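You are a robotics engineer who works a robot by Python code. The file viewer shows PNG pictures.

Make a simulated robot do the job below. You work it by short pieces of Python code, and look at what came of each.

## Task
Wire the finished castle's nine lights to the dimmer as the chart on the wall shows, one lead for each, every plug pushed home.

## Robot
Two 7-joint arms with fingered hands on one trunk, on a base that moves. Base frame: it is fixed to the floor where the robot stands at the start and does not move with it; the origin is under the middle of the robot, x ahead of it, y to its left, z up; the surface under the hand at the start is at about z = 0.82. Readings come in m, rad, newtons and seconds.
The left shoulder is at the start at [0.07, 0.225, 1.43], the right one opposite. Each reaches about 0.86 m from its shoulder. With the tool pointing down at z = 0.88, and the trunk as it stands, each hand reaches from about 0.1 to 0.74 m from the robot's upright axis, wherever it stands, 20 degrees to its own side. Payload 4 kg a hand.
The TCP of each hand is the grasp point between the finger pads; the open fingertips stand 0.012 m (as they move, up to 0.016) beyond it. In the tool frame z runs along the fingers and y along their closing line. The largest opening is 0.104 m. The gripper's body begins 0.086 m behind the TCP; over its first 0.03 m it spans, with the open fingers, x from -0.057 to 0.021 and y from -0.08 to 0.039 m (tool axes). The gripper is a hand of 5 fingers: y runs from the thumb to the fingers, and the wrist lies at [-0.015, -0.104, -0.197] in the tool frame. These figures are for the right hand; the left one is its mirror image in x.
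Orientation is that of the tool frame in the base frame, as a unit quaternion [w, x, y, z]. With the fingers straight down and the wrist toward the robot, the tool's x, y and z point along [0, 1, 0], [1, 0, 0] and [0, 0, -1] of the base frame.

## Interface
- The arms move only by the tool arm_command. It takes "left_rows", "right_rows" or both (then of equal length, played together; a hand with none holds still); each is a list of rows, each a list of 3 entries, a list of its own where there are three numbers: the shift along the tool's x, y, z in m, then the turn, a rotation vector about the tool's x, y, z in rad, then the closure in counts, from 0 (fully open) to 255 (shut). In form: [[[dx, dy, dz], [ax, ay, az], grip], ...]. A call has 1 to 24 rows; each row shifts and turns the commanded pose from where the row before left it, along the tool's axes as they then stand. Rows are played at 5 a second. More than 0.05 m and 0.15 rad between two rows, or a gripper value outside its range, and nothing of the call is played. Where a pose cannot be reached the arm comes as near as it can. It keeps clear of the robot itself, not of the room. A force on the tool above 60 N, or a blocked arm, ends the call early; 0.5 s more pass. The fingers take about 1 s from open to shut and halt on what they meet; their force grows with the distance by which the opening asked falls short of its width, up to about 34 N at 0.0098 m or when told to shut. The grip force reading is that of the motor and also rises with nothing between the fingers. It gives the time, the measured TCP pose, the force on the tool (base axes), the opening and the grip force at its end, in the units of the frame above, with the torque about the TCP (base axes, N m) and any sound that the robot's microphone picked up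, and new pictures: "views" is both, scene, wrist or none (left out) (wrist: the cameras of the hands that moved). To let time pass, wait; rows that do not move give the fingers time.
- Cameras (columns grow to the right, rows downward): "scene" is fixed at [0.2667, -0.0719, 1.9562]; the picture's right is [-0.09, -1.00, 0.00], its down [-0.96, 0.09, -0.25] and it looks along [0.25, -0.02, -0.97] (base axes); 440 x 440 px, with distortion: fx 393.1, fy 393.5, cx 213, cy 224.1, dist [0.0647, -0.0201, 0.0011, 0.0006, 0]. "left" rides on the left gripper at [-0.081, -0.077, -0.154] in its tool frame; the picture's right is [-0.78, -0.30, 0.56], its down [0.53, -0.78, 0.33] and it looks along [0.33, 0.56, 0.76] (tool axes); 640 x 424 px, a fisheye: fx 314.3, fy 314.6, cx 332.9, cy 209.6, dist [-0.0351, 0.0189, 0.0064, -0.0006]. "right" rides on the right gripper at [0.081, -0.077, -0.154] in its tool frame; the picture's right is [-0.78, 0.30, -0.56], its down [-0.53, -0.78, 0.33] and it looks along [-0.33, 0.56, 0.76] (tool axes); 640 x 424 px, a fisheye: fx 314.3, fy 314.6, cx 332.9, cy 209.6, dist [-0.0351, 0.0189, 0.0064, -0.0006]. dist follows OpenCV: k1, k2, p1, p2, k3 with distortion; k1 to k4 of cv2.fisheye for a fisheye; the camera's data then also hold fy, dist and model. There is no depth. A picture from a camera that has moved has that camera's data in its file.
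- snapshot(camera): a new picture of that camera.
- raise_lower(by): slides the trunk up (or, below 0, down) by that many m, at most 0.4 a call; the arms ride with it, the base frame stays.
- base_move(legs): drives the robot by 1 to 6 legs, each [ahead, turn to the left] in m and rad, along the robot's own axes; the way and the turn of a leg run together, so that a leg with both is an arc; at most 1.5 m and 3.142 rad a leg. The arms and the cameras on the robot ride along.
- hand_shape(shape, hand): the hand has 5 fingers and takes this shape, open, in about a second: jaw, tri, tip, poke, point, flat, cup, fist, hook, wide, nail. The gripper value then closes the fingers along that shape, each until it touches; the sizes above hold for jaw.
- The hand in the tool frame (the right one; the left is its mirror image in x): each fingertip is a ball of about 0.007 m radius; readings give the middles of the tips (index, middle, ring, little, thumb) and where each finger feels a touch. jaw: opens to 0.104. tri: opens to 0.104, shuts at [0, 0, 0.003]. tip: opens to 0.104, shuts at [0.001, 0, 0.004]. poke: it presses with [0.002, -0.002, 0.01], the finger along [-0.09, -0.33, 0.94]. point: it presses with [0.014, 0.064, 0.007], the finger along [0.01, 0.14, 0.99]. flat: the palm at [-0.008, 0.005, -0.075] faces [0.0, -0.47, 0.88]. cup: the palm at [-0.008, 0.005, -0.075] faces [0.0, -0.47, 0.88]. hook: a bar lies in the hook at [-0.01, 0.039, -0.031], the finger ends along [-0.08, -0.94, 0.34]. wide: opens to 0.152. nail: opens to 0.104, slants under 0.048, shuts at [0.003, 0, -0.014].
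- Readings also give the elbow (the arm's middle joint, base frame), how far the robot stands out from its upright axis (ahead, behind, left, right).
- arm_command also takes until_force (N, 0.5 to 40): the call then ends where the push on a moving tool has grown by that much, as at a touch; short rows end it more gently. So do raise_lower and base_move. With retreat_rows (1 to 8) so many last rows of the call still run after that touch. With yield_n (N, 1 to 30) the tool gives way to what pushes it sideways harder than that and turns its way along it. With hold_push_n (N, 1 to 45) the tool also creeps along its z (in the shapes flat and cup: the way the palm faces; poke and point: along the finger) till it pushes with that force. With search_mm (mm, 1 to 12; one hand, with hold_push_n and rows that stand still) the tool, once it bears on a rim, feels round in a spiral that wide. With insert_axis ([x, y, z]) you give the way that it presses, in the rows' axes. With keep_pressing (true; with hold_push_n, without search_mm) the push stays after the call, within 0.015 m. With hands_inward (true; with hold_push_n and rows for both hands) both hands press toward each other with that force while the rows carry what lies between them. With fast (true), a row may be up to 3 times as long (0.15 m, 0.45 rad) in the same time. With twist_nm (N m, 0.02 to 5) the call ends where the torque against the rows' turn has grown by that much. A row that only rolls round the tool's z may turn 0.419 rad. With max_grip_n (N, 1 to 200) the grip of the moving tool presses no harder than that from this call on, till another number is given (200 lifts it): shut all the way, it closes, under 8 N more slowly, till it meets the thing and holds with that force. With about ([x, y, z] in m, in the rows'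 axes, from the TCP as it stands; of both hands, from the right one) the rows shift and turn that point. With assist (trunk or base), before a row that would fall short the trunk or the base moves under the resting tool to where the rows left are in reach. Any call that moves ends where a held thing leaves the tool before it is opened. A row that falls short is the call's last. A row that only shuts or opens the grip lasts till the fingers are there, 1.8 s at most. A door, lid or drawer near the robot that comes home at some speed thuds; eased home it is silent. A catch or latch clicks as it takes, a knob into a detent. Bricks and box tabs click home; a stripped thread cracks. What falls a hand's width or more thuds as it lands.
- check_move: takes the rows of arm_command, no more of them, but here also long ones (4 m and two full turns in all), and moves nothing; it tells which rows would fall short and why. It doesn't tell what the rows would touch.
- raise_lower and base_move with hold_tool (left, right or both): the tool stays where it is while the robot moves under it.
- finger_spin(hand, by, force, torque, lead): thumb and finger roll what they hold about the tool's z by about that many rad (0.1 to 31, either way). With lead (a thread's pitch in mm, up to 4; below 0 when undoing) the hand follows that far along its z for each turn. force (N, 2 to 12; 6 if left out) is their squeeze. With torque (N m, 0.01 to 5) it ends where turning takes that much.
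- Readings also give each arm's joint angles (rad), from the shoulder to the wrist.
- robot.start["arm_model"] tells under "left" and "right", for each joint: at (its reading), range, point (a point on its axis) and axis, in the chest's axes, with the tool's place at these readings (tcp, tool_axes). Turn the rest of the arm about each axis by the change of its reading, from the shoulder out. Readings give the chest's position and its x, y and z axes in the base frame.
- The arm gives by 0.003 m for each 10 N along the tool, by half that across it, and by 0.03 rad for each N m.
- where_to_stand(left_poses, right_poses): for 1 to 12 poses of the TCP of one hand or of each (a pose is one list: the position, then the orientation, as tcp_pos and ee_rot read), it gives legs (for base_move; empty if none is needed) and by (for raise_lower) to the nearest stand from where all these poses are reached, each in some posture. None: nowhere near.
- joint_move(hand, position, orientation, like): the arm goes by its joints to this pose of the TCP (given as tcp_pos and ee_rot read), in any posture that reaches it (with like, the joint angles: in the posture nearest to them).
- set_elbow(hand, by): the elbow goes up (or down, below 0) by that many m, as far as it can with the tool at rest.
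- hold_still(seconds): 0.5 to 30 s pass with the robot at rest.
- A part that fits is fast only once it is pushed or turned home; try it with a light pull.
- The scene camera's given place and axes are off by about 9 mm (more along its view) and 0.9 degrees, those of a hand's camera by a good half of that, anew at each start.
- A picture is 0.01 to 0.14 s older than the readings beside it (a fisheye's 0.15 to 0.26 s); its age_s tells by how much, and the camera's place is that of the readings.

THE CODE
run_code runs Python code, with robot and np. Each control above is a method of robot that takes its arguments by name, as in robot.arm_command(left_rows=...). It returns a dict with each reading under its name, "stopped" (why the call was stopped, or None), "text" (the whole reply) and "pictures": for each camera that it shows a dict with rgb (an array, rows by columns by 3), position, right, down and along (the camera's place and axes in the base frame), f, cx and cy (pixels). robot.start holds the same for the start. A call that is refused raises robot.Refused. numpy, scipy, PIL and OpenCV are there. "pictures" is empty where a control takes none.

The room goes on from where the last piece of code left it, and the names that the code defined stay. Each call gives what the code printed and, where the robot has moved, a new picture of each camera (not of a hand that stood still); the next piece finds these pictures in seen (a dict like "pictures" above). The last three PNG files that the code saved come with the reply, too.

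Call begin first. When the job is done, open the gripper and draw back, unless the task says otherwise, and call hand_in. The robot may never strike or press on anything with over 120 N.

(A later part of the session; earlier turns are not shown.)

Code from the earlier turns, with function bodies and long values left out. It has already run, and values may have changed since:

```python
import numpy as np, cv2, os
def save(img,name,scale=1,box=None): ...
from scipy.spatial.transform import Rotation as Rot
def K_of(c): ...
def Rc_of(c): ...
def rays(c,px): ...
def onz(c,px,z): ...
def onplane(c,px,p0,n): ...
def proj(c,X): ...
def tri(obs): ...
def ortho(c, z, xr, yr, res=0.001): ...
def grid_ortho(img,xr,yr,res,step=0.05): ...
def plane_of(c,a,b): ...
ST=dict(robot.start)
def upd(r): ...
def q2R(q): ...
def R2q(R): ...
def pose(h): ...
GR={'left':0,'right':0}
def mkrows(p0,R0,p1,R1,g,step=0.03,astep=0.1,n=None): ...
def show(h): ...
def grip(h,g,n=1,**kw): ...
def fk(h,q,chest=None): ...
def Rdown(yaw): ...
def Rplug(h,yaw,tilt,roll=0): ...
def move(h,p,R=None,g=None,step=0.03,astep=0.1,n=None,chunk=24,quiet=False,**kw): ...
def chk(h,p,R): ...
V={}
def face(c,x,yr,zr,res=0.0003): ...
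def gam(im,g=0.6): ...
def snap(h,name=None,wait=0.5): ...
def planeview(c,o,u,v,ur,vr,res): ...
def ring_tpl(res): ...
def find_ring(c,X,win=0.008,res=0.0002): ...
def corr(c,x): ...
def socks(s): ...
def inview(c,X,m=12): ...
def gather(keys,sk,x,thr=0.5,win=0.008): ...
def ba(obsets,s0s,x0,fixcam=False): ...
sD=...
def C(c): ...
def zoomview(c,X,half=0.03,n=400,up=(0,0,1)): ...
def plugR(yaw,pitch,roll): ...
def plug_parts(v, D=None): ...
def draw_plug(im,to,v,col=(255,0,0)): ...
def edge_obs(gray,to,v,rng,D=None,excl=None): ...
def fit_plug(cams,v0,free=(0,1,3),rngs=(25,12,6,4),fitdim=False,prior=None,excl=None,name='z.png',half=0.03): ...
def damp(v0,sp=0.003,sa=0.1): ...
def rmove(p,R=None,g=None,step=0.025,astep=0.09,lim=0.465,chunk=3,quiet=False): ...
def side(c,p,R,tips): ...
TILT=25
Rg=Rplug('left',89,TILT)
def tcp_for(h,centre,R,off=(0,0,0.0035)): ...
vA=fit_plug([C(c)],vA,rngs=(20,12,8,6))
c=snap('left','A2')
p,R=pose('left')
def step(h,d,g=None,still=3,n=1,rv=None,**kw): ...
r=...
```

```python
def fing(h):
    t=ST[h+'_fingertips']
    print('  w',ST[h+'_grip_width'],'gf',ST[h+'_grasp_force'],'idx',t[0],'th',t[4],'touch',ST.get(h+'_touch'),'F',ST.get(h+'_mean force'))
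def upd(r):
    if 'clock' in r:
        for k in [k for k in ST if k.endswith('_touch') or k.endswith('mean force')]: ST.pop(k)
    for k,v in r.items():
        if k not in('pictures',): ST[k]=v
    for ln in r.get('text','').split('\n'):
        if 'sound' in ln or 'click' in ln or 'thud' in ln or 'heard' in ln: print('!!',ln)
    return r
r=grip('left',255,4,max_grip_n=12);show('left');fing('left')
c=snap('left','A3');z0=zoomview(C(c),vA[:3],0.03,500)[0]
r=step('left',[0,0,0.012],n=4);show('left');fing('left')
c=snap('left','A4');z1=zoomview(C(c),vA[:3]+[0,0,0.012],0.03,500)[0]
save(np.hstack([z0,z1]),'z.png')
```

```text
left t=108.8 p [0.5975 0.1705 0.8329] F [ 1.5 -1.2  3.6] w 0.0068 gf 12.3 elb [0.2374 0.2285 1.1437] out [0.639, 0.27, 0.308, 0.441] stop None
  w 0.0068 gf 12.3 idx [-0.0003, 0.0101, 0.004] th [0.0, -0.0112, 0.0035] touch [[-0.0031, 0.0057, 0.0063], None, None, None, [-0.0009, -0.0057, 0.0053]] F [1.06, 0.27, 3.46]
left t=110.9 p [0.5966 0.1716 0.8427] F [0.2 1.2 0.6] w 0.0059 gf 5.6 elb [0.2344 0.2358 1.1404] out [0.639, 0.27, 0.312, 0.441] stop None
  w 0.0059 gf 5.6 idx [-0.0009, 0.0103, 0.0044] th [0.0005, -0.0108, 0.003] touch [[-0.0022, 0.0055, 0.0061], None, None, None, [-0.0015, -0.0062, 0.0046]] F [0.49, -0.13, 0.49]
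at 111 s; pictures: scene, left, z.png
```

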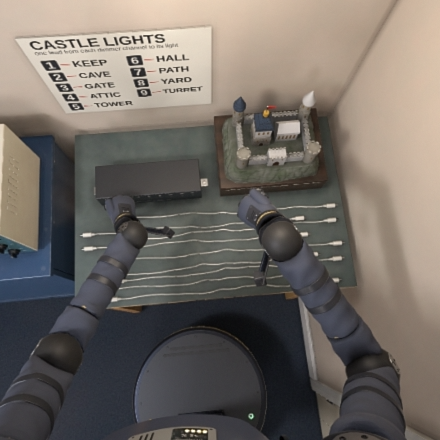

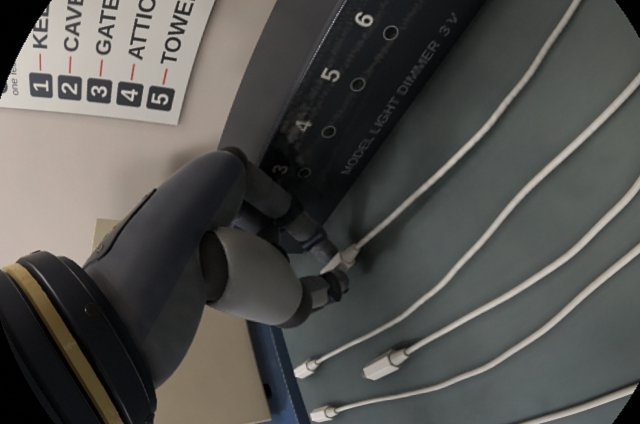

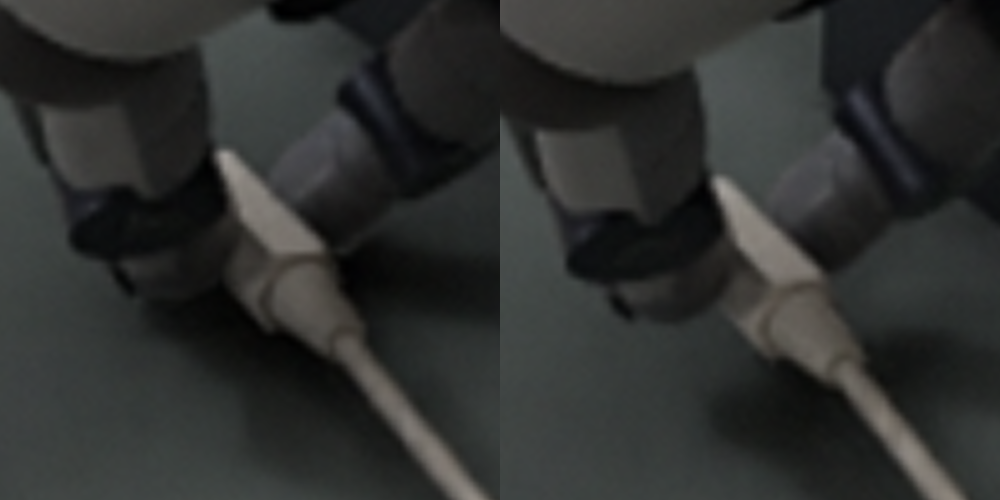

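```python
move('left',[0.585,0.17,0.88],step=0.01)
fing('left')
Ri=Rplug('left',0,TILT)
move('left',[0.575,0.12,0.885],Ri,step=0.015,astep=0.07)
fing('left')
c0=snap('scene',wait=0)
move('left',[0.59,-0.044,0.872],Ri,step=0.015)
fing('left')
c=snap('left','A5');p,R=pose('left')
save(zoomview(C(c),p+[0.02,0,0],0.06,800)[0],'z.png')
cs=snap('scene',wait=0)
xr=(0.3,0.75);yr=(-0.52,0.33)
save(grid_ortho(ortho(cs,0.823,xr,yr,0.0008),xr,yr,0.0008),'o.png')
```

```text
left t=112.6 p [0.5845 0.1709 0.8814] F [-0.1  0.   0.6] w 0.0059 gf 5.1 elb [0.2128 0.2545 1.1361] out [0.627, 0.27, 0.33, 0.441] stop None
  w 0.0059 gf 5.1 idx [-0.0009, 0.0103, 0.0044] th [0.0005, -0.0108, 0.003] touch [[-0.0016, 0.0053, 0.006], None, None, None, [-0.0015, -0.006, 0.0053]] F None
left t=117.6 p [0.5742 0.1213 0.884 ] F [0.7 0.1 0.4] w 0.0055 gf 5.2 elb [0.2888 0.3815 1.2323] out [0.607, 0.27, 0.447, 0.441] stop None
  w 0.0055 gf 5.2 idx [-0.0009, 0.0103, 0.0044] th [0.0005, -0.0108, 0.003] touch [[-0.0018, 0.0052, 0.006], None, None, None, [-0.0004, -0.0052, 0.005]] F None
left t=120.4 p [ 0.5896 -0.047   0.8709] F [ 0.  -0.3  0.1] w 0.0055 gf 5.1 elb [0.3306 0.2357 1.2264] out [0.624, 0.27, 0.308, 0.441] stop None
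  w 0.0055 gf 5.1 idx [-0.0006, 0.0094, 0.0037] th [-0.001, -0.0097, 0.003] touch [[-0.0028, 0.005, 0.0065], None, None, None, [-0.0015, -0.0045, 0.0057]] F None
at 121 s; pictures: scene, left, z.png, o.png
```

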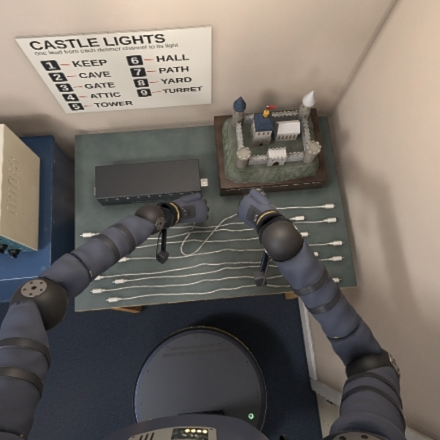

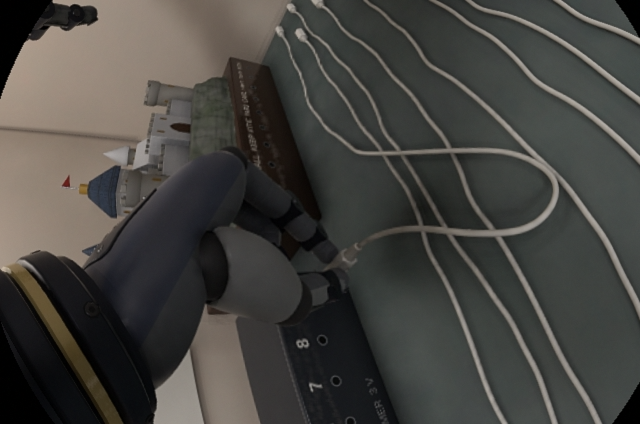

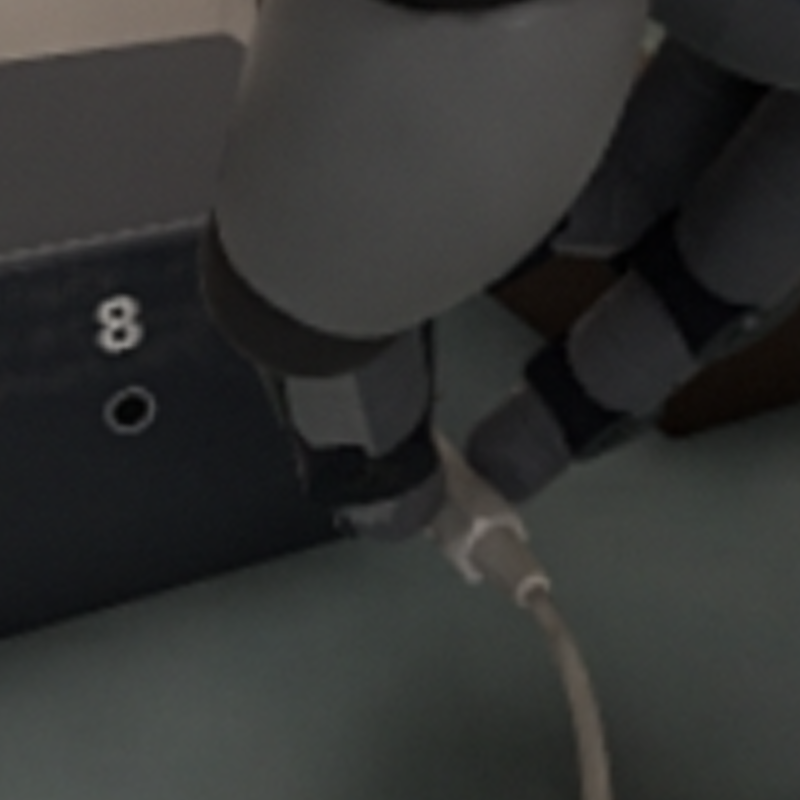

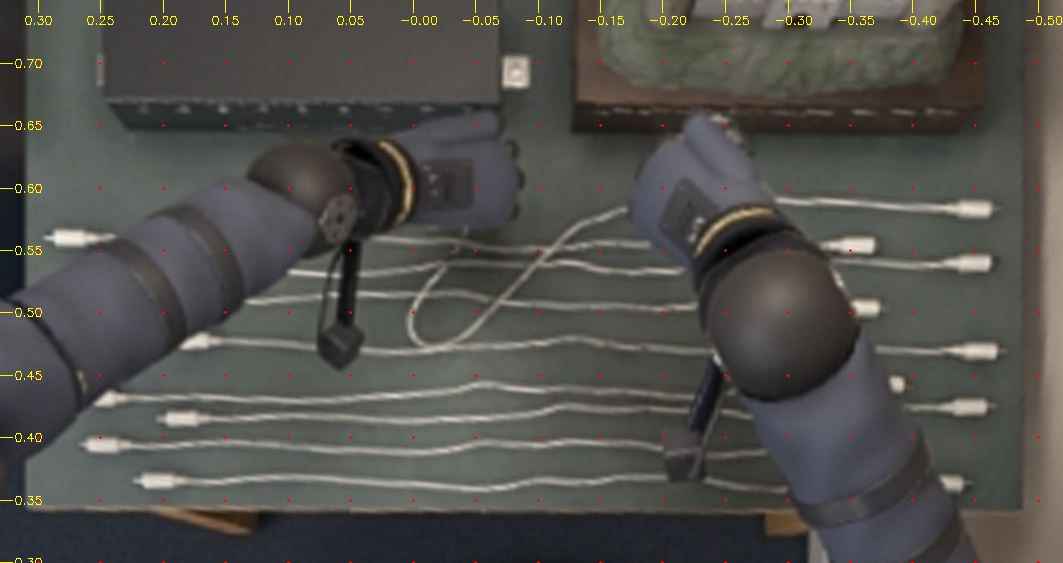

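```python
CAMT={}
for h,k in (('left','A5'),('right','G1')):
    c=V[k];CAMT[h]=(c['Rt'].T@(c['position']-c['tcp']),c['Rt'].T@Rc_of(c));print(h,CAMT[h][0])
def camat(h,p,R):
    c=dict(V['A5']);c['position']=p+R@CAMT[h][0];c['right'],c['down'],c['along']=(R@CAMT[h][1]).T;c['hand']=h
    return c
rng=np.random.default_rng(0)
tgt=np.array([0.60,-0.045,0.865]);best=[]
handpts=np.array([[0,0.02,0.012],[0,-0.025,0.012],[0,0.042,-0.03],[-0.058,0.04,-0.04],[-0.058,0.04,-0.09],[0.024,0.04,-0.09],[0,-0.05,-0.05],[0.11,-0.077,-0.154],[0.081,-0.1,-0.13],[-0.015,-0.104,-0.197]])
for i in range(30000):
    p=rng.uniform([0.42,-0.30,0.86],[0.62,-0.12,1.0]);a=rng.uniform([-60,0,-10],[40,60,40]);R=Rplug('right',*a)
    W=p+handpts@R.T
    if W[:,0].max()>0.625 or W[:,2].min()<0.85 or W[:,1].max()>-0.115 or W[-1,1]<-0.34: continue
    c=camat('right',p,R);px=proj(c,tgt)[0]
    if not inview(c,tgt,35): continue
    if px[0]>285 and px[1]>110: continue
    d=tgt-c['position'];dist=np.linalg.norm(d)
    best.append((abs(d[1])/dist/dist,p,a,px,c['position']))
best.sort(key=lambda b:-b[0])
for b in best[:8]: print(b)
```

```text
left [-0.08   -0.0763 -0.1548]
right [ 0.0818 -0.076  -0.1531]
(np.float64(2.7842459377502107), array([ 0.6086, -0.1787,  0.879 ]), array([-11.8677,  50.0686,  -3.004 ]), array([353.2999,  95.0053]), array([ 0.4263, -0.2199,  0.9105]))
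(np.float64(2.762025512666244), array([ 0.609 , -0.196 ,  0.9029]), array([-1.3951, 54.2003,  1.0508]), array([345.8438,  99.1975]), array([ 0.4352, -0.2673,  0.9275]))
(np.float64(2.7571359865168956), array([ 0.6061, -0.2099,  0.8823]), array([ 2.0128, 52.399 ,  2.2348]), array([374.5513, 107.0134]), array([ 0.4377, -0.2907,  0.9138]))
(np.float64(2.736324724811192), array([ 0.6118, -0.2126,  0.8824]), array([-7.3466, 54.0809, 28.8581]), array([461.9667, 104.312 ]), array([ 0.4341, -0.2453,  0.9396]))
(np.float64(2.7304590135992814), array([ 0.6144, -0.232 ,  0.8839]), array([ 1.4706, 53.6459,  8.3356]), array([399.3058,  90.748 ]), array([ 0.4445, -0.308 ,  0.9195]))
(np.float64(2.706319982821193), array([ 0.5795, -0.1533,  0.959 ]), array([27.5657, 57.6975, -5.6734]), array([252.3383, 195.7916]), array([ 0.4616, -0.3015,  0.9641]))
(np.float64(2.704543002929207), array([ 0.6062, -0.2247,  0.8792]), array([-8.9571, 54.518 ,  3.4047]), array([388.0881,  71.968 ]), array([ 0.4246, -0.2715,  0.9059]))
(np.float64(2.6787687703223857), array([ 0.6021, -0.1783,  0.9585]), array([13.2676, 57.0409, -9.8381]), array([252.2909, 140.2563]), array([ 0.4516, -0.2933,  0.9599]))
at 121 s; pictures: none, as the robot has not moved
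```

```python
def stretch(im,lo=1,hi=99.5):
    a,b=np.percentile(im,[lo,hi]);return np.clip((im.astype(float)-a)/(b-a)*255,0,255).astype(np.uint8)
ims=[]
for k in ['A3','A4','A5']:
    c=C(k);p,R=V[k]['tcp'],V[k]['Rt']
    X=p+R@np.array([-0.005,0,0.004])
    im,to,back=zoomview(c,X,0.018,500,up=R@np.array([np.sin(np.radians(25)),0,-np.cos(np.radians(25))]))
    im=stretch(im)
    ax=R@np.array([np.cos(np.radians(25)),0,np.sin(np.radians(25))]);cen=p+R@np.array([0,0,0.007])
    v=np.r_[cen,np.arctan2(ax[1],ax[0]),np.arcsin(ax[2]),0]
    im2=draw_plug(im.copy(),to,v)
    for t in V[k]['tips'][[0,4]]:
        q=to(p+R@t)[0];cv2.circle(im2,(int(q[0]),int(q[1])),int(0.007/0.036*500),(0,255,0),1)
    ims.append(np.vstack([im,im2]))
save(np.hstack(ims),'z.png')
```

```text
at 121 s; pictures: z.png
```

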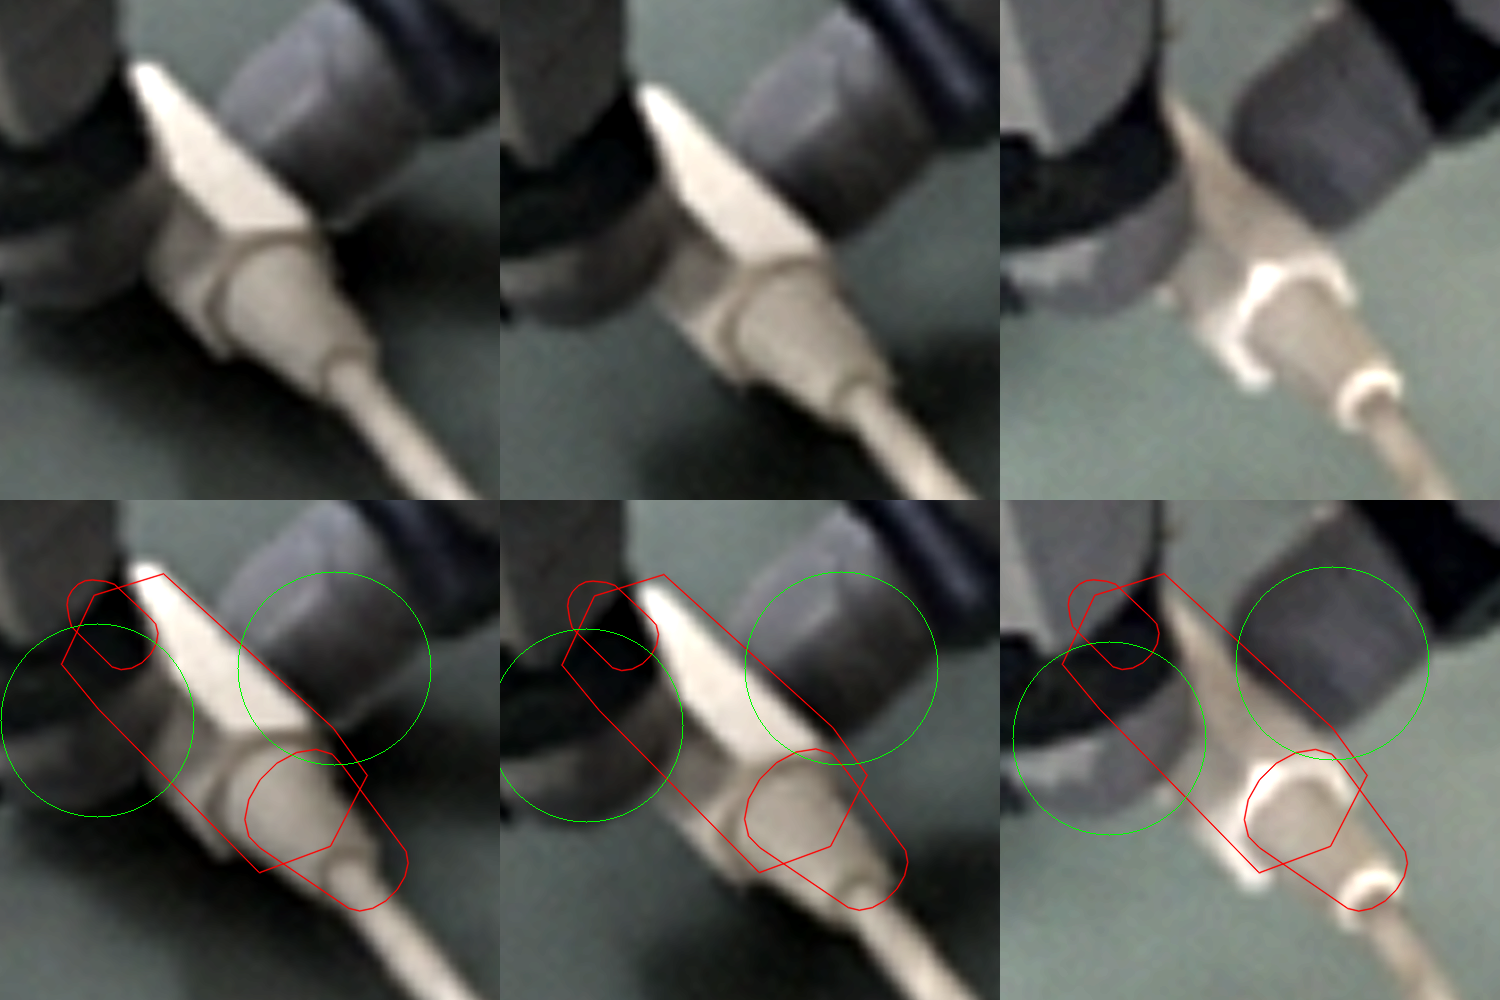

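```python
def handzoom(c0,tilt=25):
    h=c0['hand'];s=1 if h=='left' else -1
    c=C(c0);p,R=c0['tcp'],c0['Rt']
    X=p+R@np.array([-0.005*s,0,0.004])
    im,to,back=zoomview(c,X,0.018,500,up=R@np.array([s*np.sin(np.radians(tilt)),0,-np.cos(np.radians(tilt))]))
    return stretch(im),to,back,c
def hit(c,X,p0,n):
    o=np.array(c['position']);d=X-o
    return o+d*(((np.array(p0)-o)@n)/(d@n))[:,None]
im,to,back,c=handzoom(V['A3']);p,R=V['A3']['tcp'],V['A3']['Rt']
W=hit(c,back([(270,290),(350,378)]),[0,0,0.8255],np.array([0,0,1.]));print(W,(W-p)@R)
im,to,back,c=handzoom(V['A5']);p,R=V['A5']['tcp'],V['A5']['Rt']
for y0 in (-0.0005,-0.0015):
    W=hit(c,back([(290,320),(370,397)]),p+R[:,1]*y0,R[:,1]);print(W,(W-p)@R,W[0]-W[1])
print(p,Rot.from_matrix(R@Ri.T).as_rotvec())
for i in (6,7):
    Y,px,sc=find_ring(c,socks(sD)[i],0.004);print(i+1,Y-socks(sD)[i],sc)
print(socks(sD))
```

```text
[[0.5972 0.1647 0.8255]
 [0.5964 0.1532 0.8255]] [[-0.0083 -0.0001  0.0044]
 [-0.0188 -0.0007 -0.0005]]
[[ 0.5805 -0.0462  0.8633]
 [ 0.5702 -0.0462  0.8634]] [[-0.0116 -0.0005  0.0031]
 [-0.021  -0.0005 -0.0014]] [ 0.0104  0.     -0.0001]
[[ 0.5789 -0.0452  0.8647]
 [ 0.5687 -0.0452  0.8648]] [[-0.0125 -0.0015  0.0012]
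 [-0.0217 -0.0015 -0.0033]] [ 0.0102  0.     -0.0001]
[ 0.5897 -0.0467  0.8711] [ 0.0035 -0.0032  0.0028]
7 [ 0.     -0.0001  0.0007] 0.8683570623397827
8 [0.     0.0001 0.0007] 0.8727213144302368
[[ 0.6395  0.2039  0.8613]
 [ 0.6395  0.1728  0.8613]
 [ 0.6396  0.1418  0.8613]
 [ 0.6397  0.1108  0.8613]
 [ 0.6397  0.0798  0.8613]
 [ 0.6398  0.0487  0.8613]
 [ 0.6398  0.0177  0.8613]
 [ 0.6399 -0.0133  0.8613]
 [ 0.64   -0.0444  0.8613]]
at 121 s; pictures: none, as the robot has not moved
```

```python
move('left',[0.611,-0.0448,0.8695],Ri,step=0.006)
c=snap('left','A6');print(pose('left')[0]);z0=handzoom(c)[0]
def line(h):
    print('  p',np.array(ST[h+'_tcp_pos']),'F',ST.get(h+'_mean force'),'T',ST[h+'_torque'],'w',ST[h+'_grip_width'],'gf',ST[h+'_grasp_force'],ST['stopped'] or '')
for i in range(10):
    r=step('left',[0.0015,0,0],still=3);line('left')
    if r['left_mean force'][0]<-2.5: break
fing('left')
c=snap('left','A7');z1=handzoom(c)[0]
save(np.hstack([z0,z1]),'z.png')
```

```text
left t=122.1 p [ 0.6109 -0.0438  0.8699] F [0.2 0.1 0.5] w 0.0044 gf 5.3 elb [0.3254 0.2145 1.2194] out [0.644, 0.27, 0.308, 0.441] stop None
[ 0.6114 -0.0439  0.8711]
  p [ 0.6125 -0.0437  0.8711] F [0.0, 0.0, -0.01] T [0.02, 0.02, -0.01] w 0.0044 gf 5.4 
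  p [ 0.6147 -0.0444  0.8704] F [0.04, -0.12, -0.01] T [-0.01, -0.03, 0.01] w 0.0044 gf 5.3 
  p [ 0.6167 -0.0431  0.8703] F [0.04, 0.01, -0.02] T [0.03, 0.02, 0.01] w 0.0044 gf 5.2 
  p [ 0.6185 -0.0435  0.8701] F [0.36, 0.25, -0.3] T [0.0, 0.02, -0.04] w 0.0044 gf 4.9 
  p [ 0.6185 -0.0446  0.8709] F [0.18, -0.08, 0.01] T [-0.01, 0.02, 0.03] w 0.0 gf 5.1 stopped in row 4 (left hand): the held thing left the tool; the commanded pose is now the measured one
  p [ 0.6201 -0.0441  0.87  ] F [-0.06, -0.04, 0.08] T [0.0, 0.02, -0.01] w 0.0 gf 12.2 
  p [ 0.6222 -0.0457  0.8708] F [-0.21, 0.08, -0.17] T [0.02, 0.0, -0.02] w 0.0 gf 12.2 
  p [ 0.6244 -0.0442  0.871 ] F [0.25, -0.12, -0.09] T [0.01, 0.01, 0.02] w 0.0 gf 12.2 
  p [ 0.6248 -0.0445  0.8706] F [-2.4, 0.15, 1.02] T [-0.05, 0.0, 0.01] w 0.0 gf 11.8 
  p [ 0.6241 -0.0442  0.8703] F [-4.62, 0.68, 0.73] T [-0.01, -0.03, 0.03] w 0.0 gf 11.7 
  w 0.0 gf 11.7 idx [-0.0033, -0.0014, 0.0022] th [0.0068, -0.002, 0.0006] touch None F [-4.62, 0.68, 0.73]
at 136 s; pictures: scene, left, z.png
```

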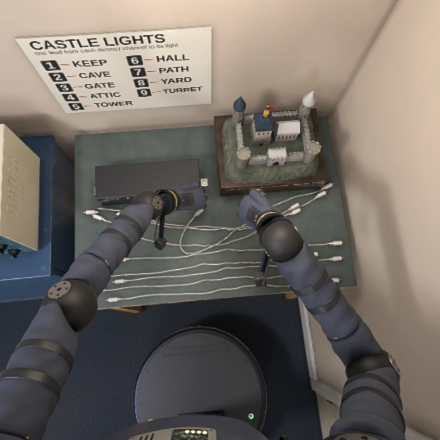

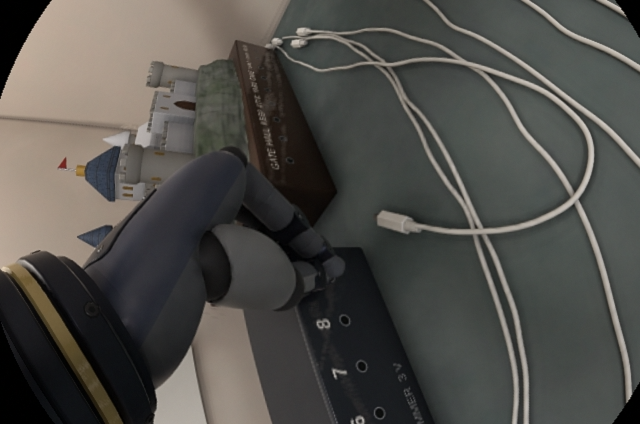

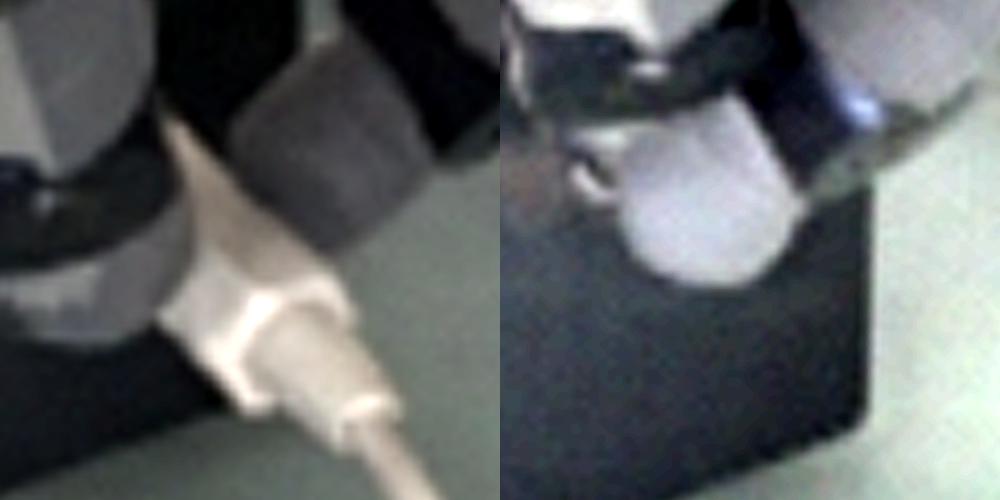

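```python
move('left',[0.59,-0.03,0.89],step=0.01)
move('left',[0.56,0.05,1.0],g=200)
def top(name='o.png',c=None):
    cs=c or snap('scene',wait=0)
    xr=(0.3,0.75);yr=(-0.52,0.33)
    im=grid_ortho(ortho(C(cs),0.823,xr,yr,0.0007),xr,yr,0.0007);save(im,name);return im
c=snap('left','T1');top()
top('o2.png',c)
```

```text
left t=140.1 p [ 0.5933 -0.0303  0.8923] F [-0.2  0.6  0. ] w 0.0 gf 11.8 elb [0.336  0.2654 1.2358] out [0.627, 0.27, 0.336, 0.44] stop None
left t=141.9 p [0.5597 0.0496 0.9992] F [-0.2 -0.1 -0.1] w 0.0205 gf 0.0 elb [0.3347 0.3895 1.3153] out [0.594, 0.27, 0.462, 0.441] stop None
at 144 s; pictures: scene, left, o.png, o2.png
```

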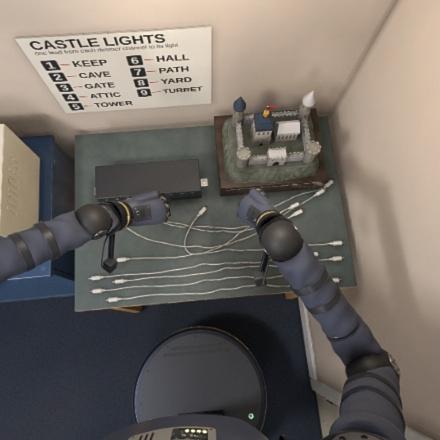

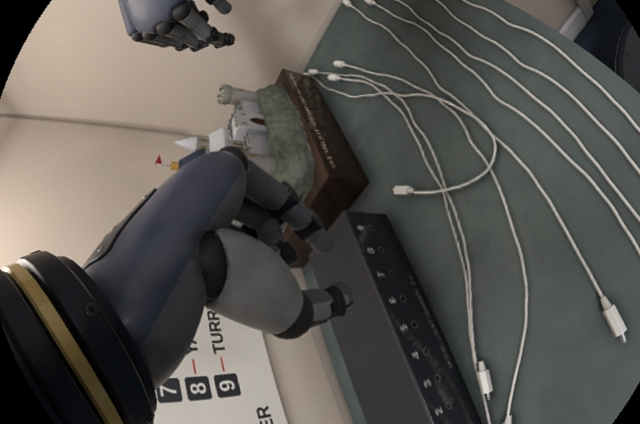

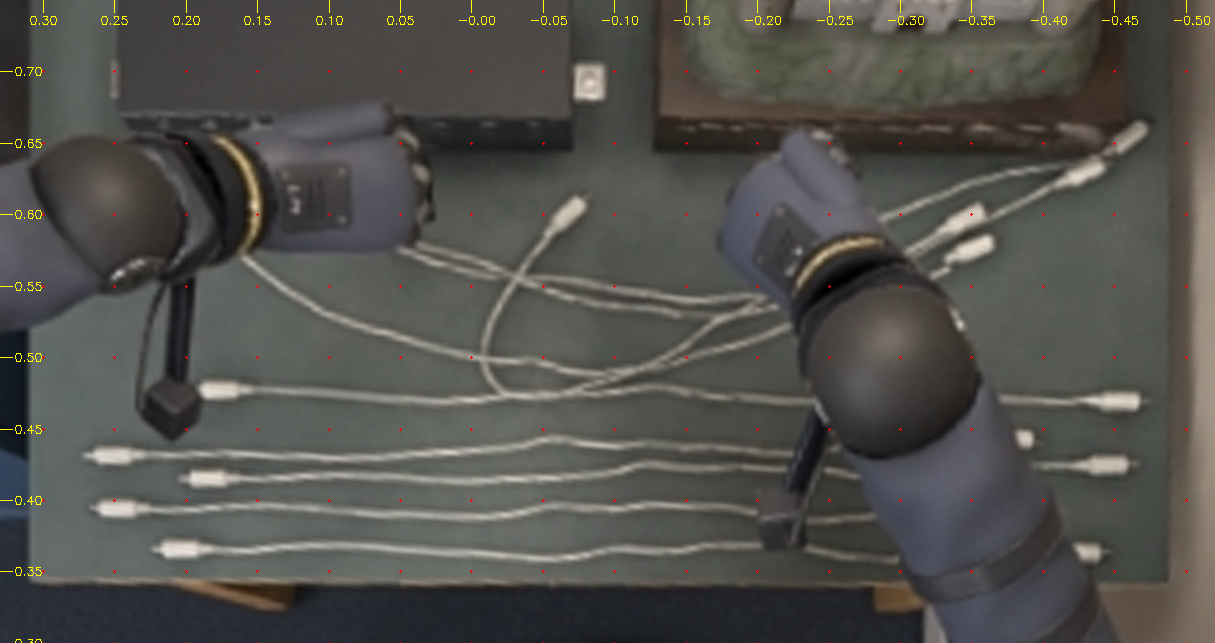

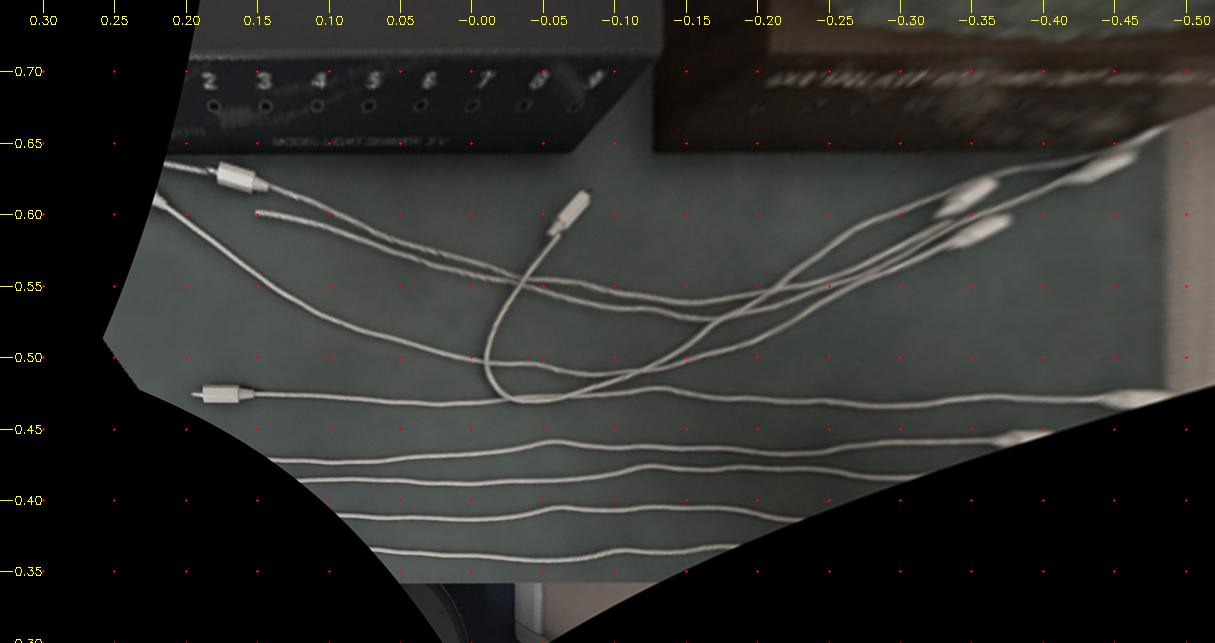

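```python
save(V['T1']['rgb'],'l.png',5,(400,280,640,424))
move('left',[0.52,0.20,1.02],Rplug('left',70,15))
c=snap('left','T2');a=top(None or 'o2.png',c)
upd(robot.hold_still(seconds=4))
c=snap('left','T3');b=top('o2.png',c)
save(np.vstack([a,b]),'o2.png')
top()
```

```text
left t=149.2 p [0.5189 0.2007 1.0201] F [-0.5 -0.3  0.6] w 0.0205 gf 0.1 elb [0.2339 0.4562 1.258 ] out [0.562, 0.27, 0.53, 0.44] stop None
at 160 s; pictures: scene, left, l.png, o2.png, o.png
```

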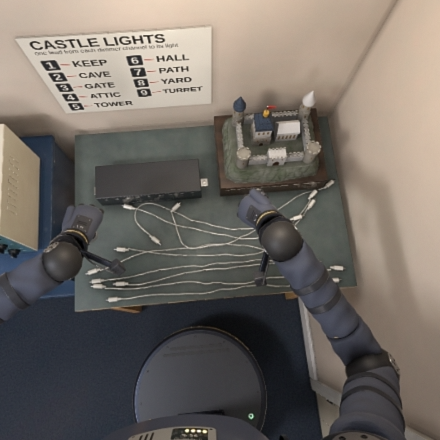

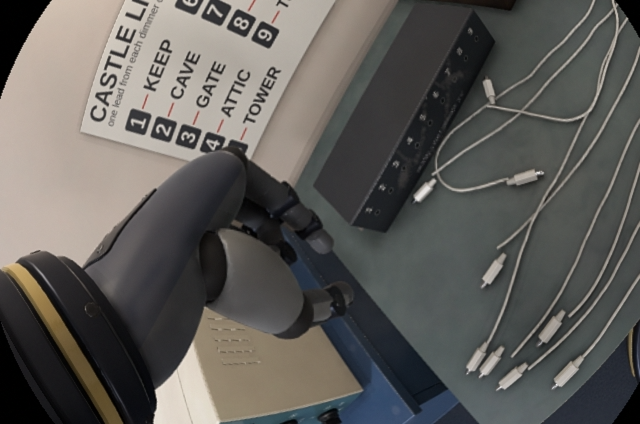

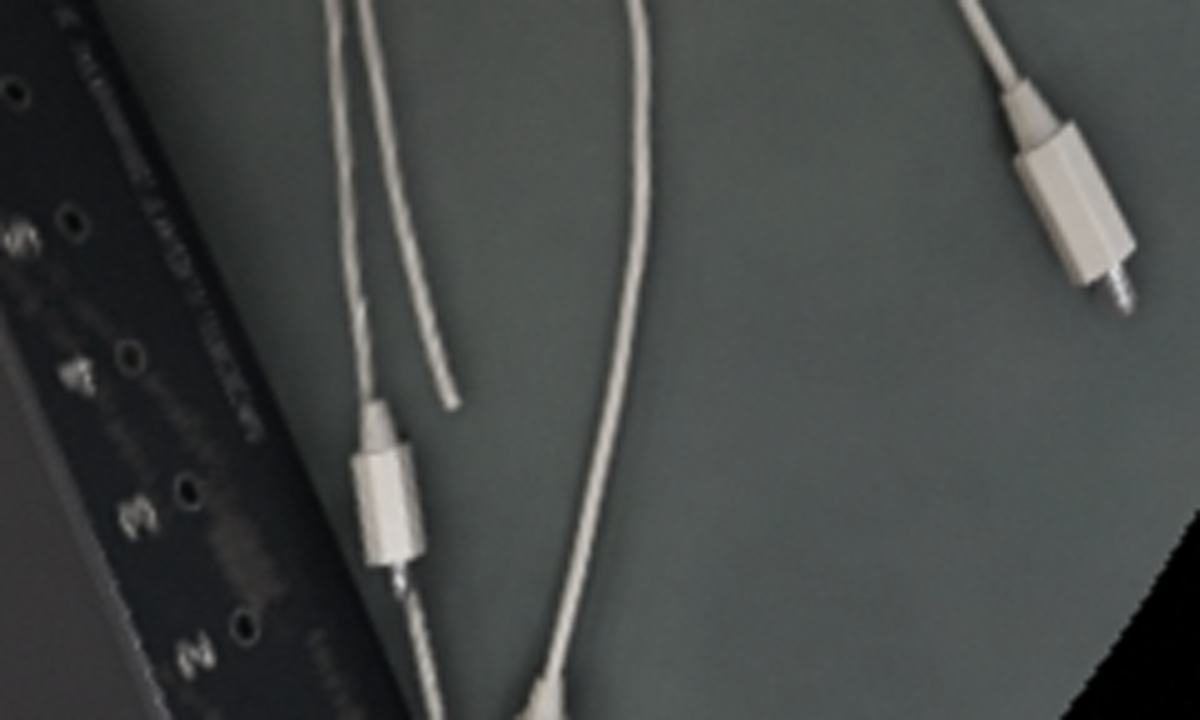

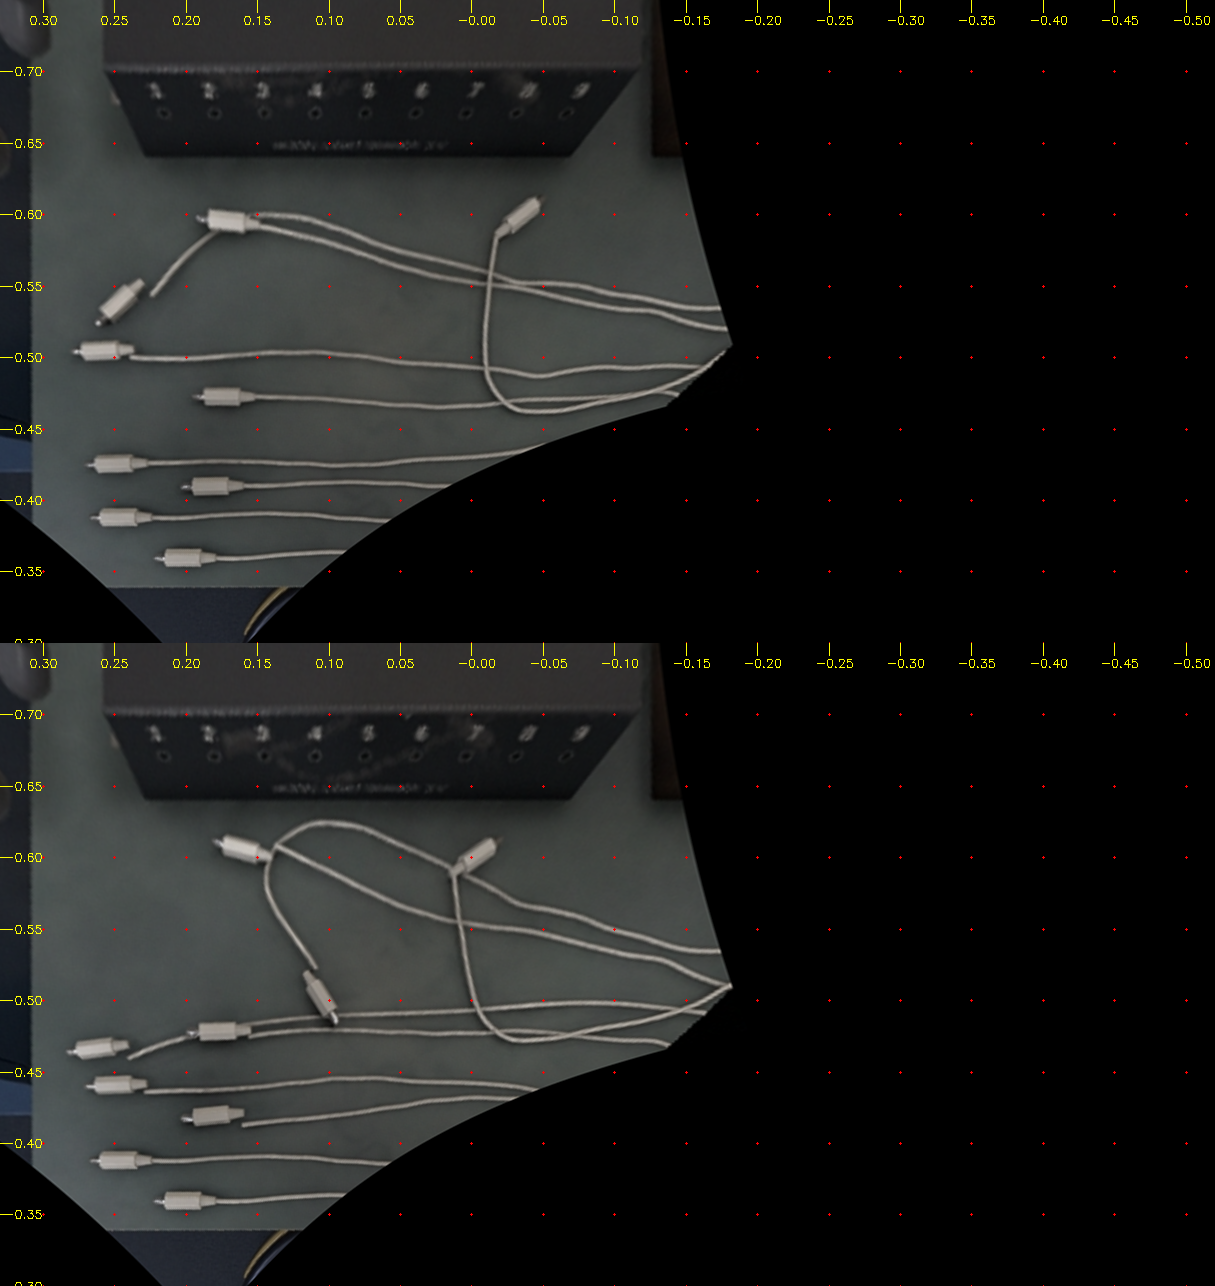

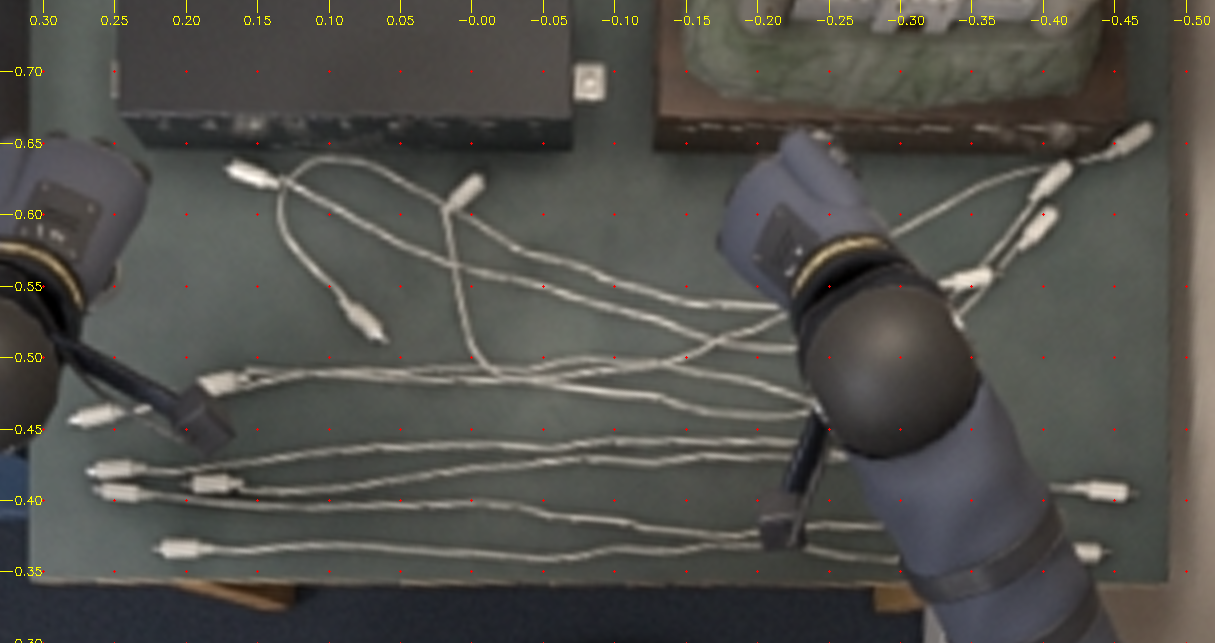

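```python
seq=[]
for i in range(8):
    r=robot.snapshot(camera='left');c=dict(r['pictures']['left']);c['hand']='left';seq.append(c);print(r['text'],c['age_s'])
xr=(0.33,0.66);yr=(-0.1,0.32)
ims=[ortho(C(c),0.824,xr,yr,0.0009) for c in seq]
save(np.vstack([np.hstack(ims[i:i+4]) for i in (0,4)]),'seq.png')
top(c=dict(robot.snapshot(camera='scene')['pictures']['scene'],hand='scene'));
```

```text
taken 0.18
taken 0.185
taken 0.203
taken 0.197
taken 0.192
taken 0.186
taken 0.191
taken 0.185
at 166 s; pictures: seq.png, o.png
```

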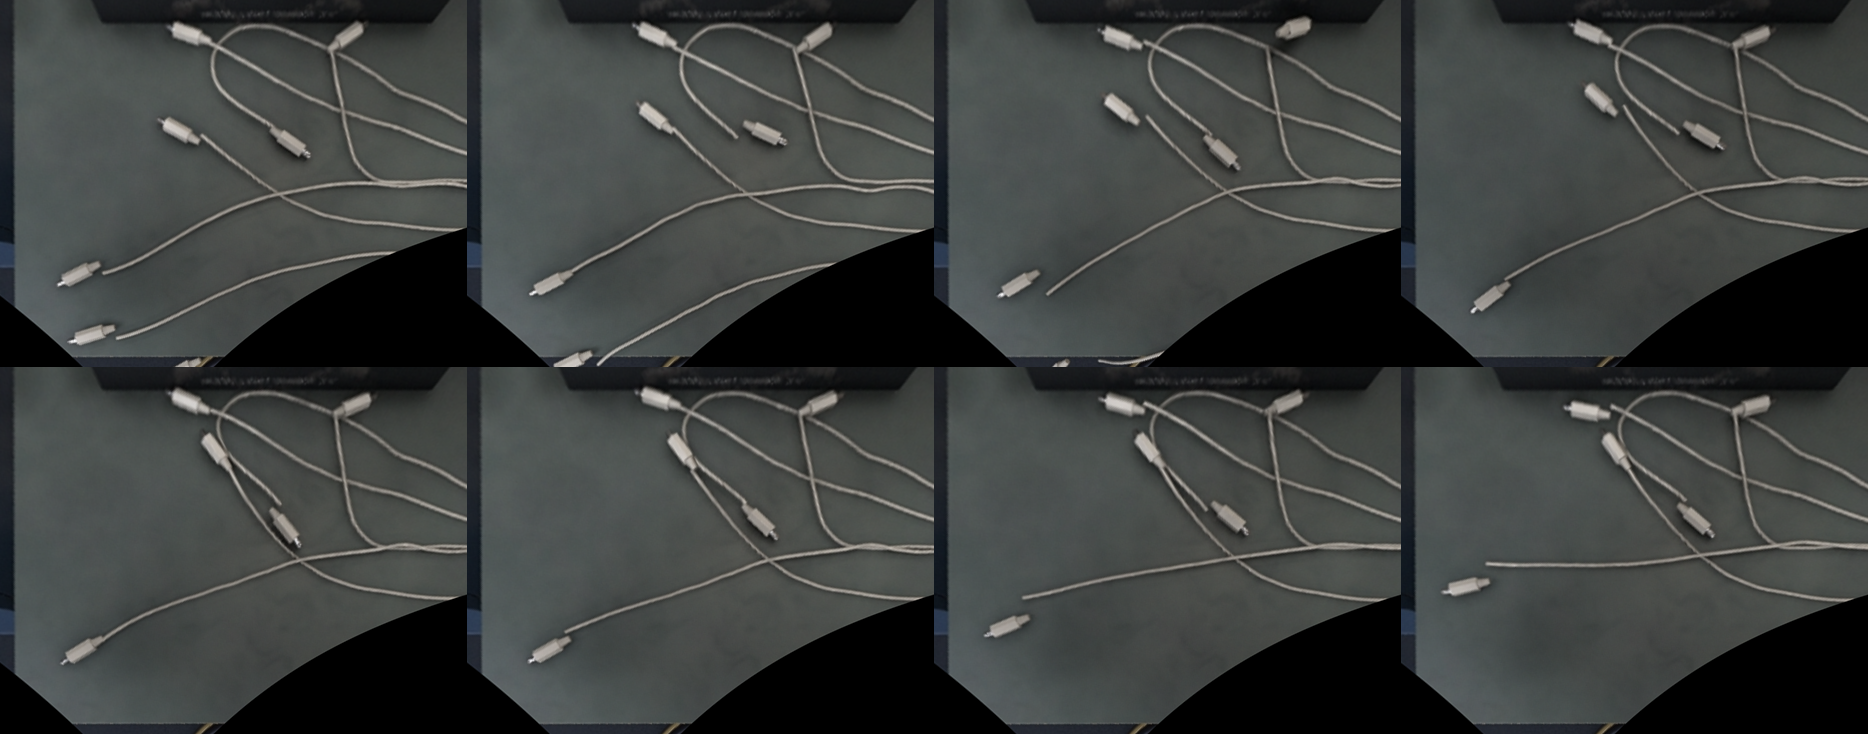

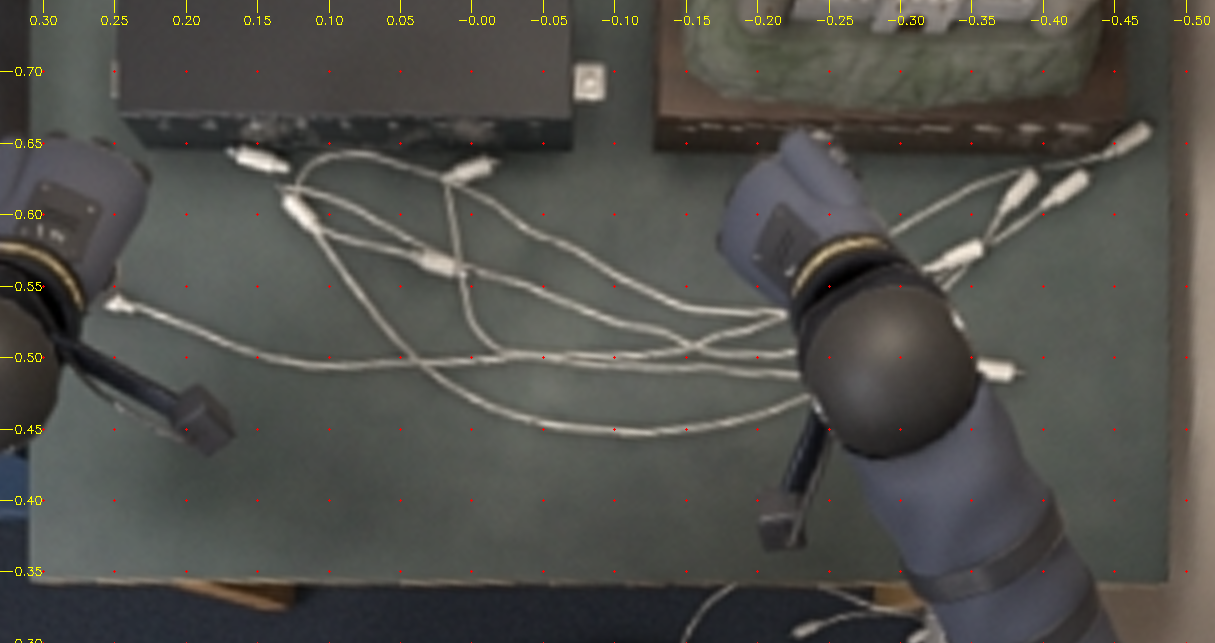

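```python
r=robot.snapshot(camera='scene');cs=dict(r['pictures']['scene'],hand='scene')
r2=robot.snapshot(camera='right');cr=dict(r2['pictures']['right'],hand='right')
save(cs['rgb'],'s.png',4,(60,160,380,440))
save(cr['rgb'],'r.png',2)
```

```text
at 169 s; pictures: s.png, r.png
```

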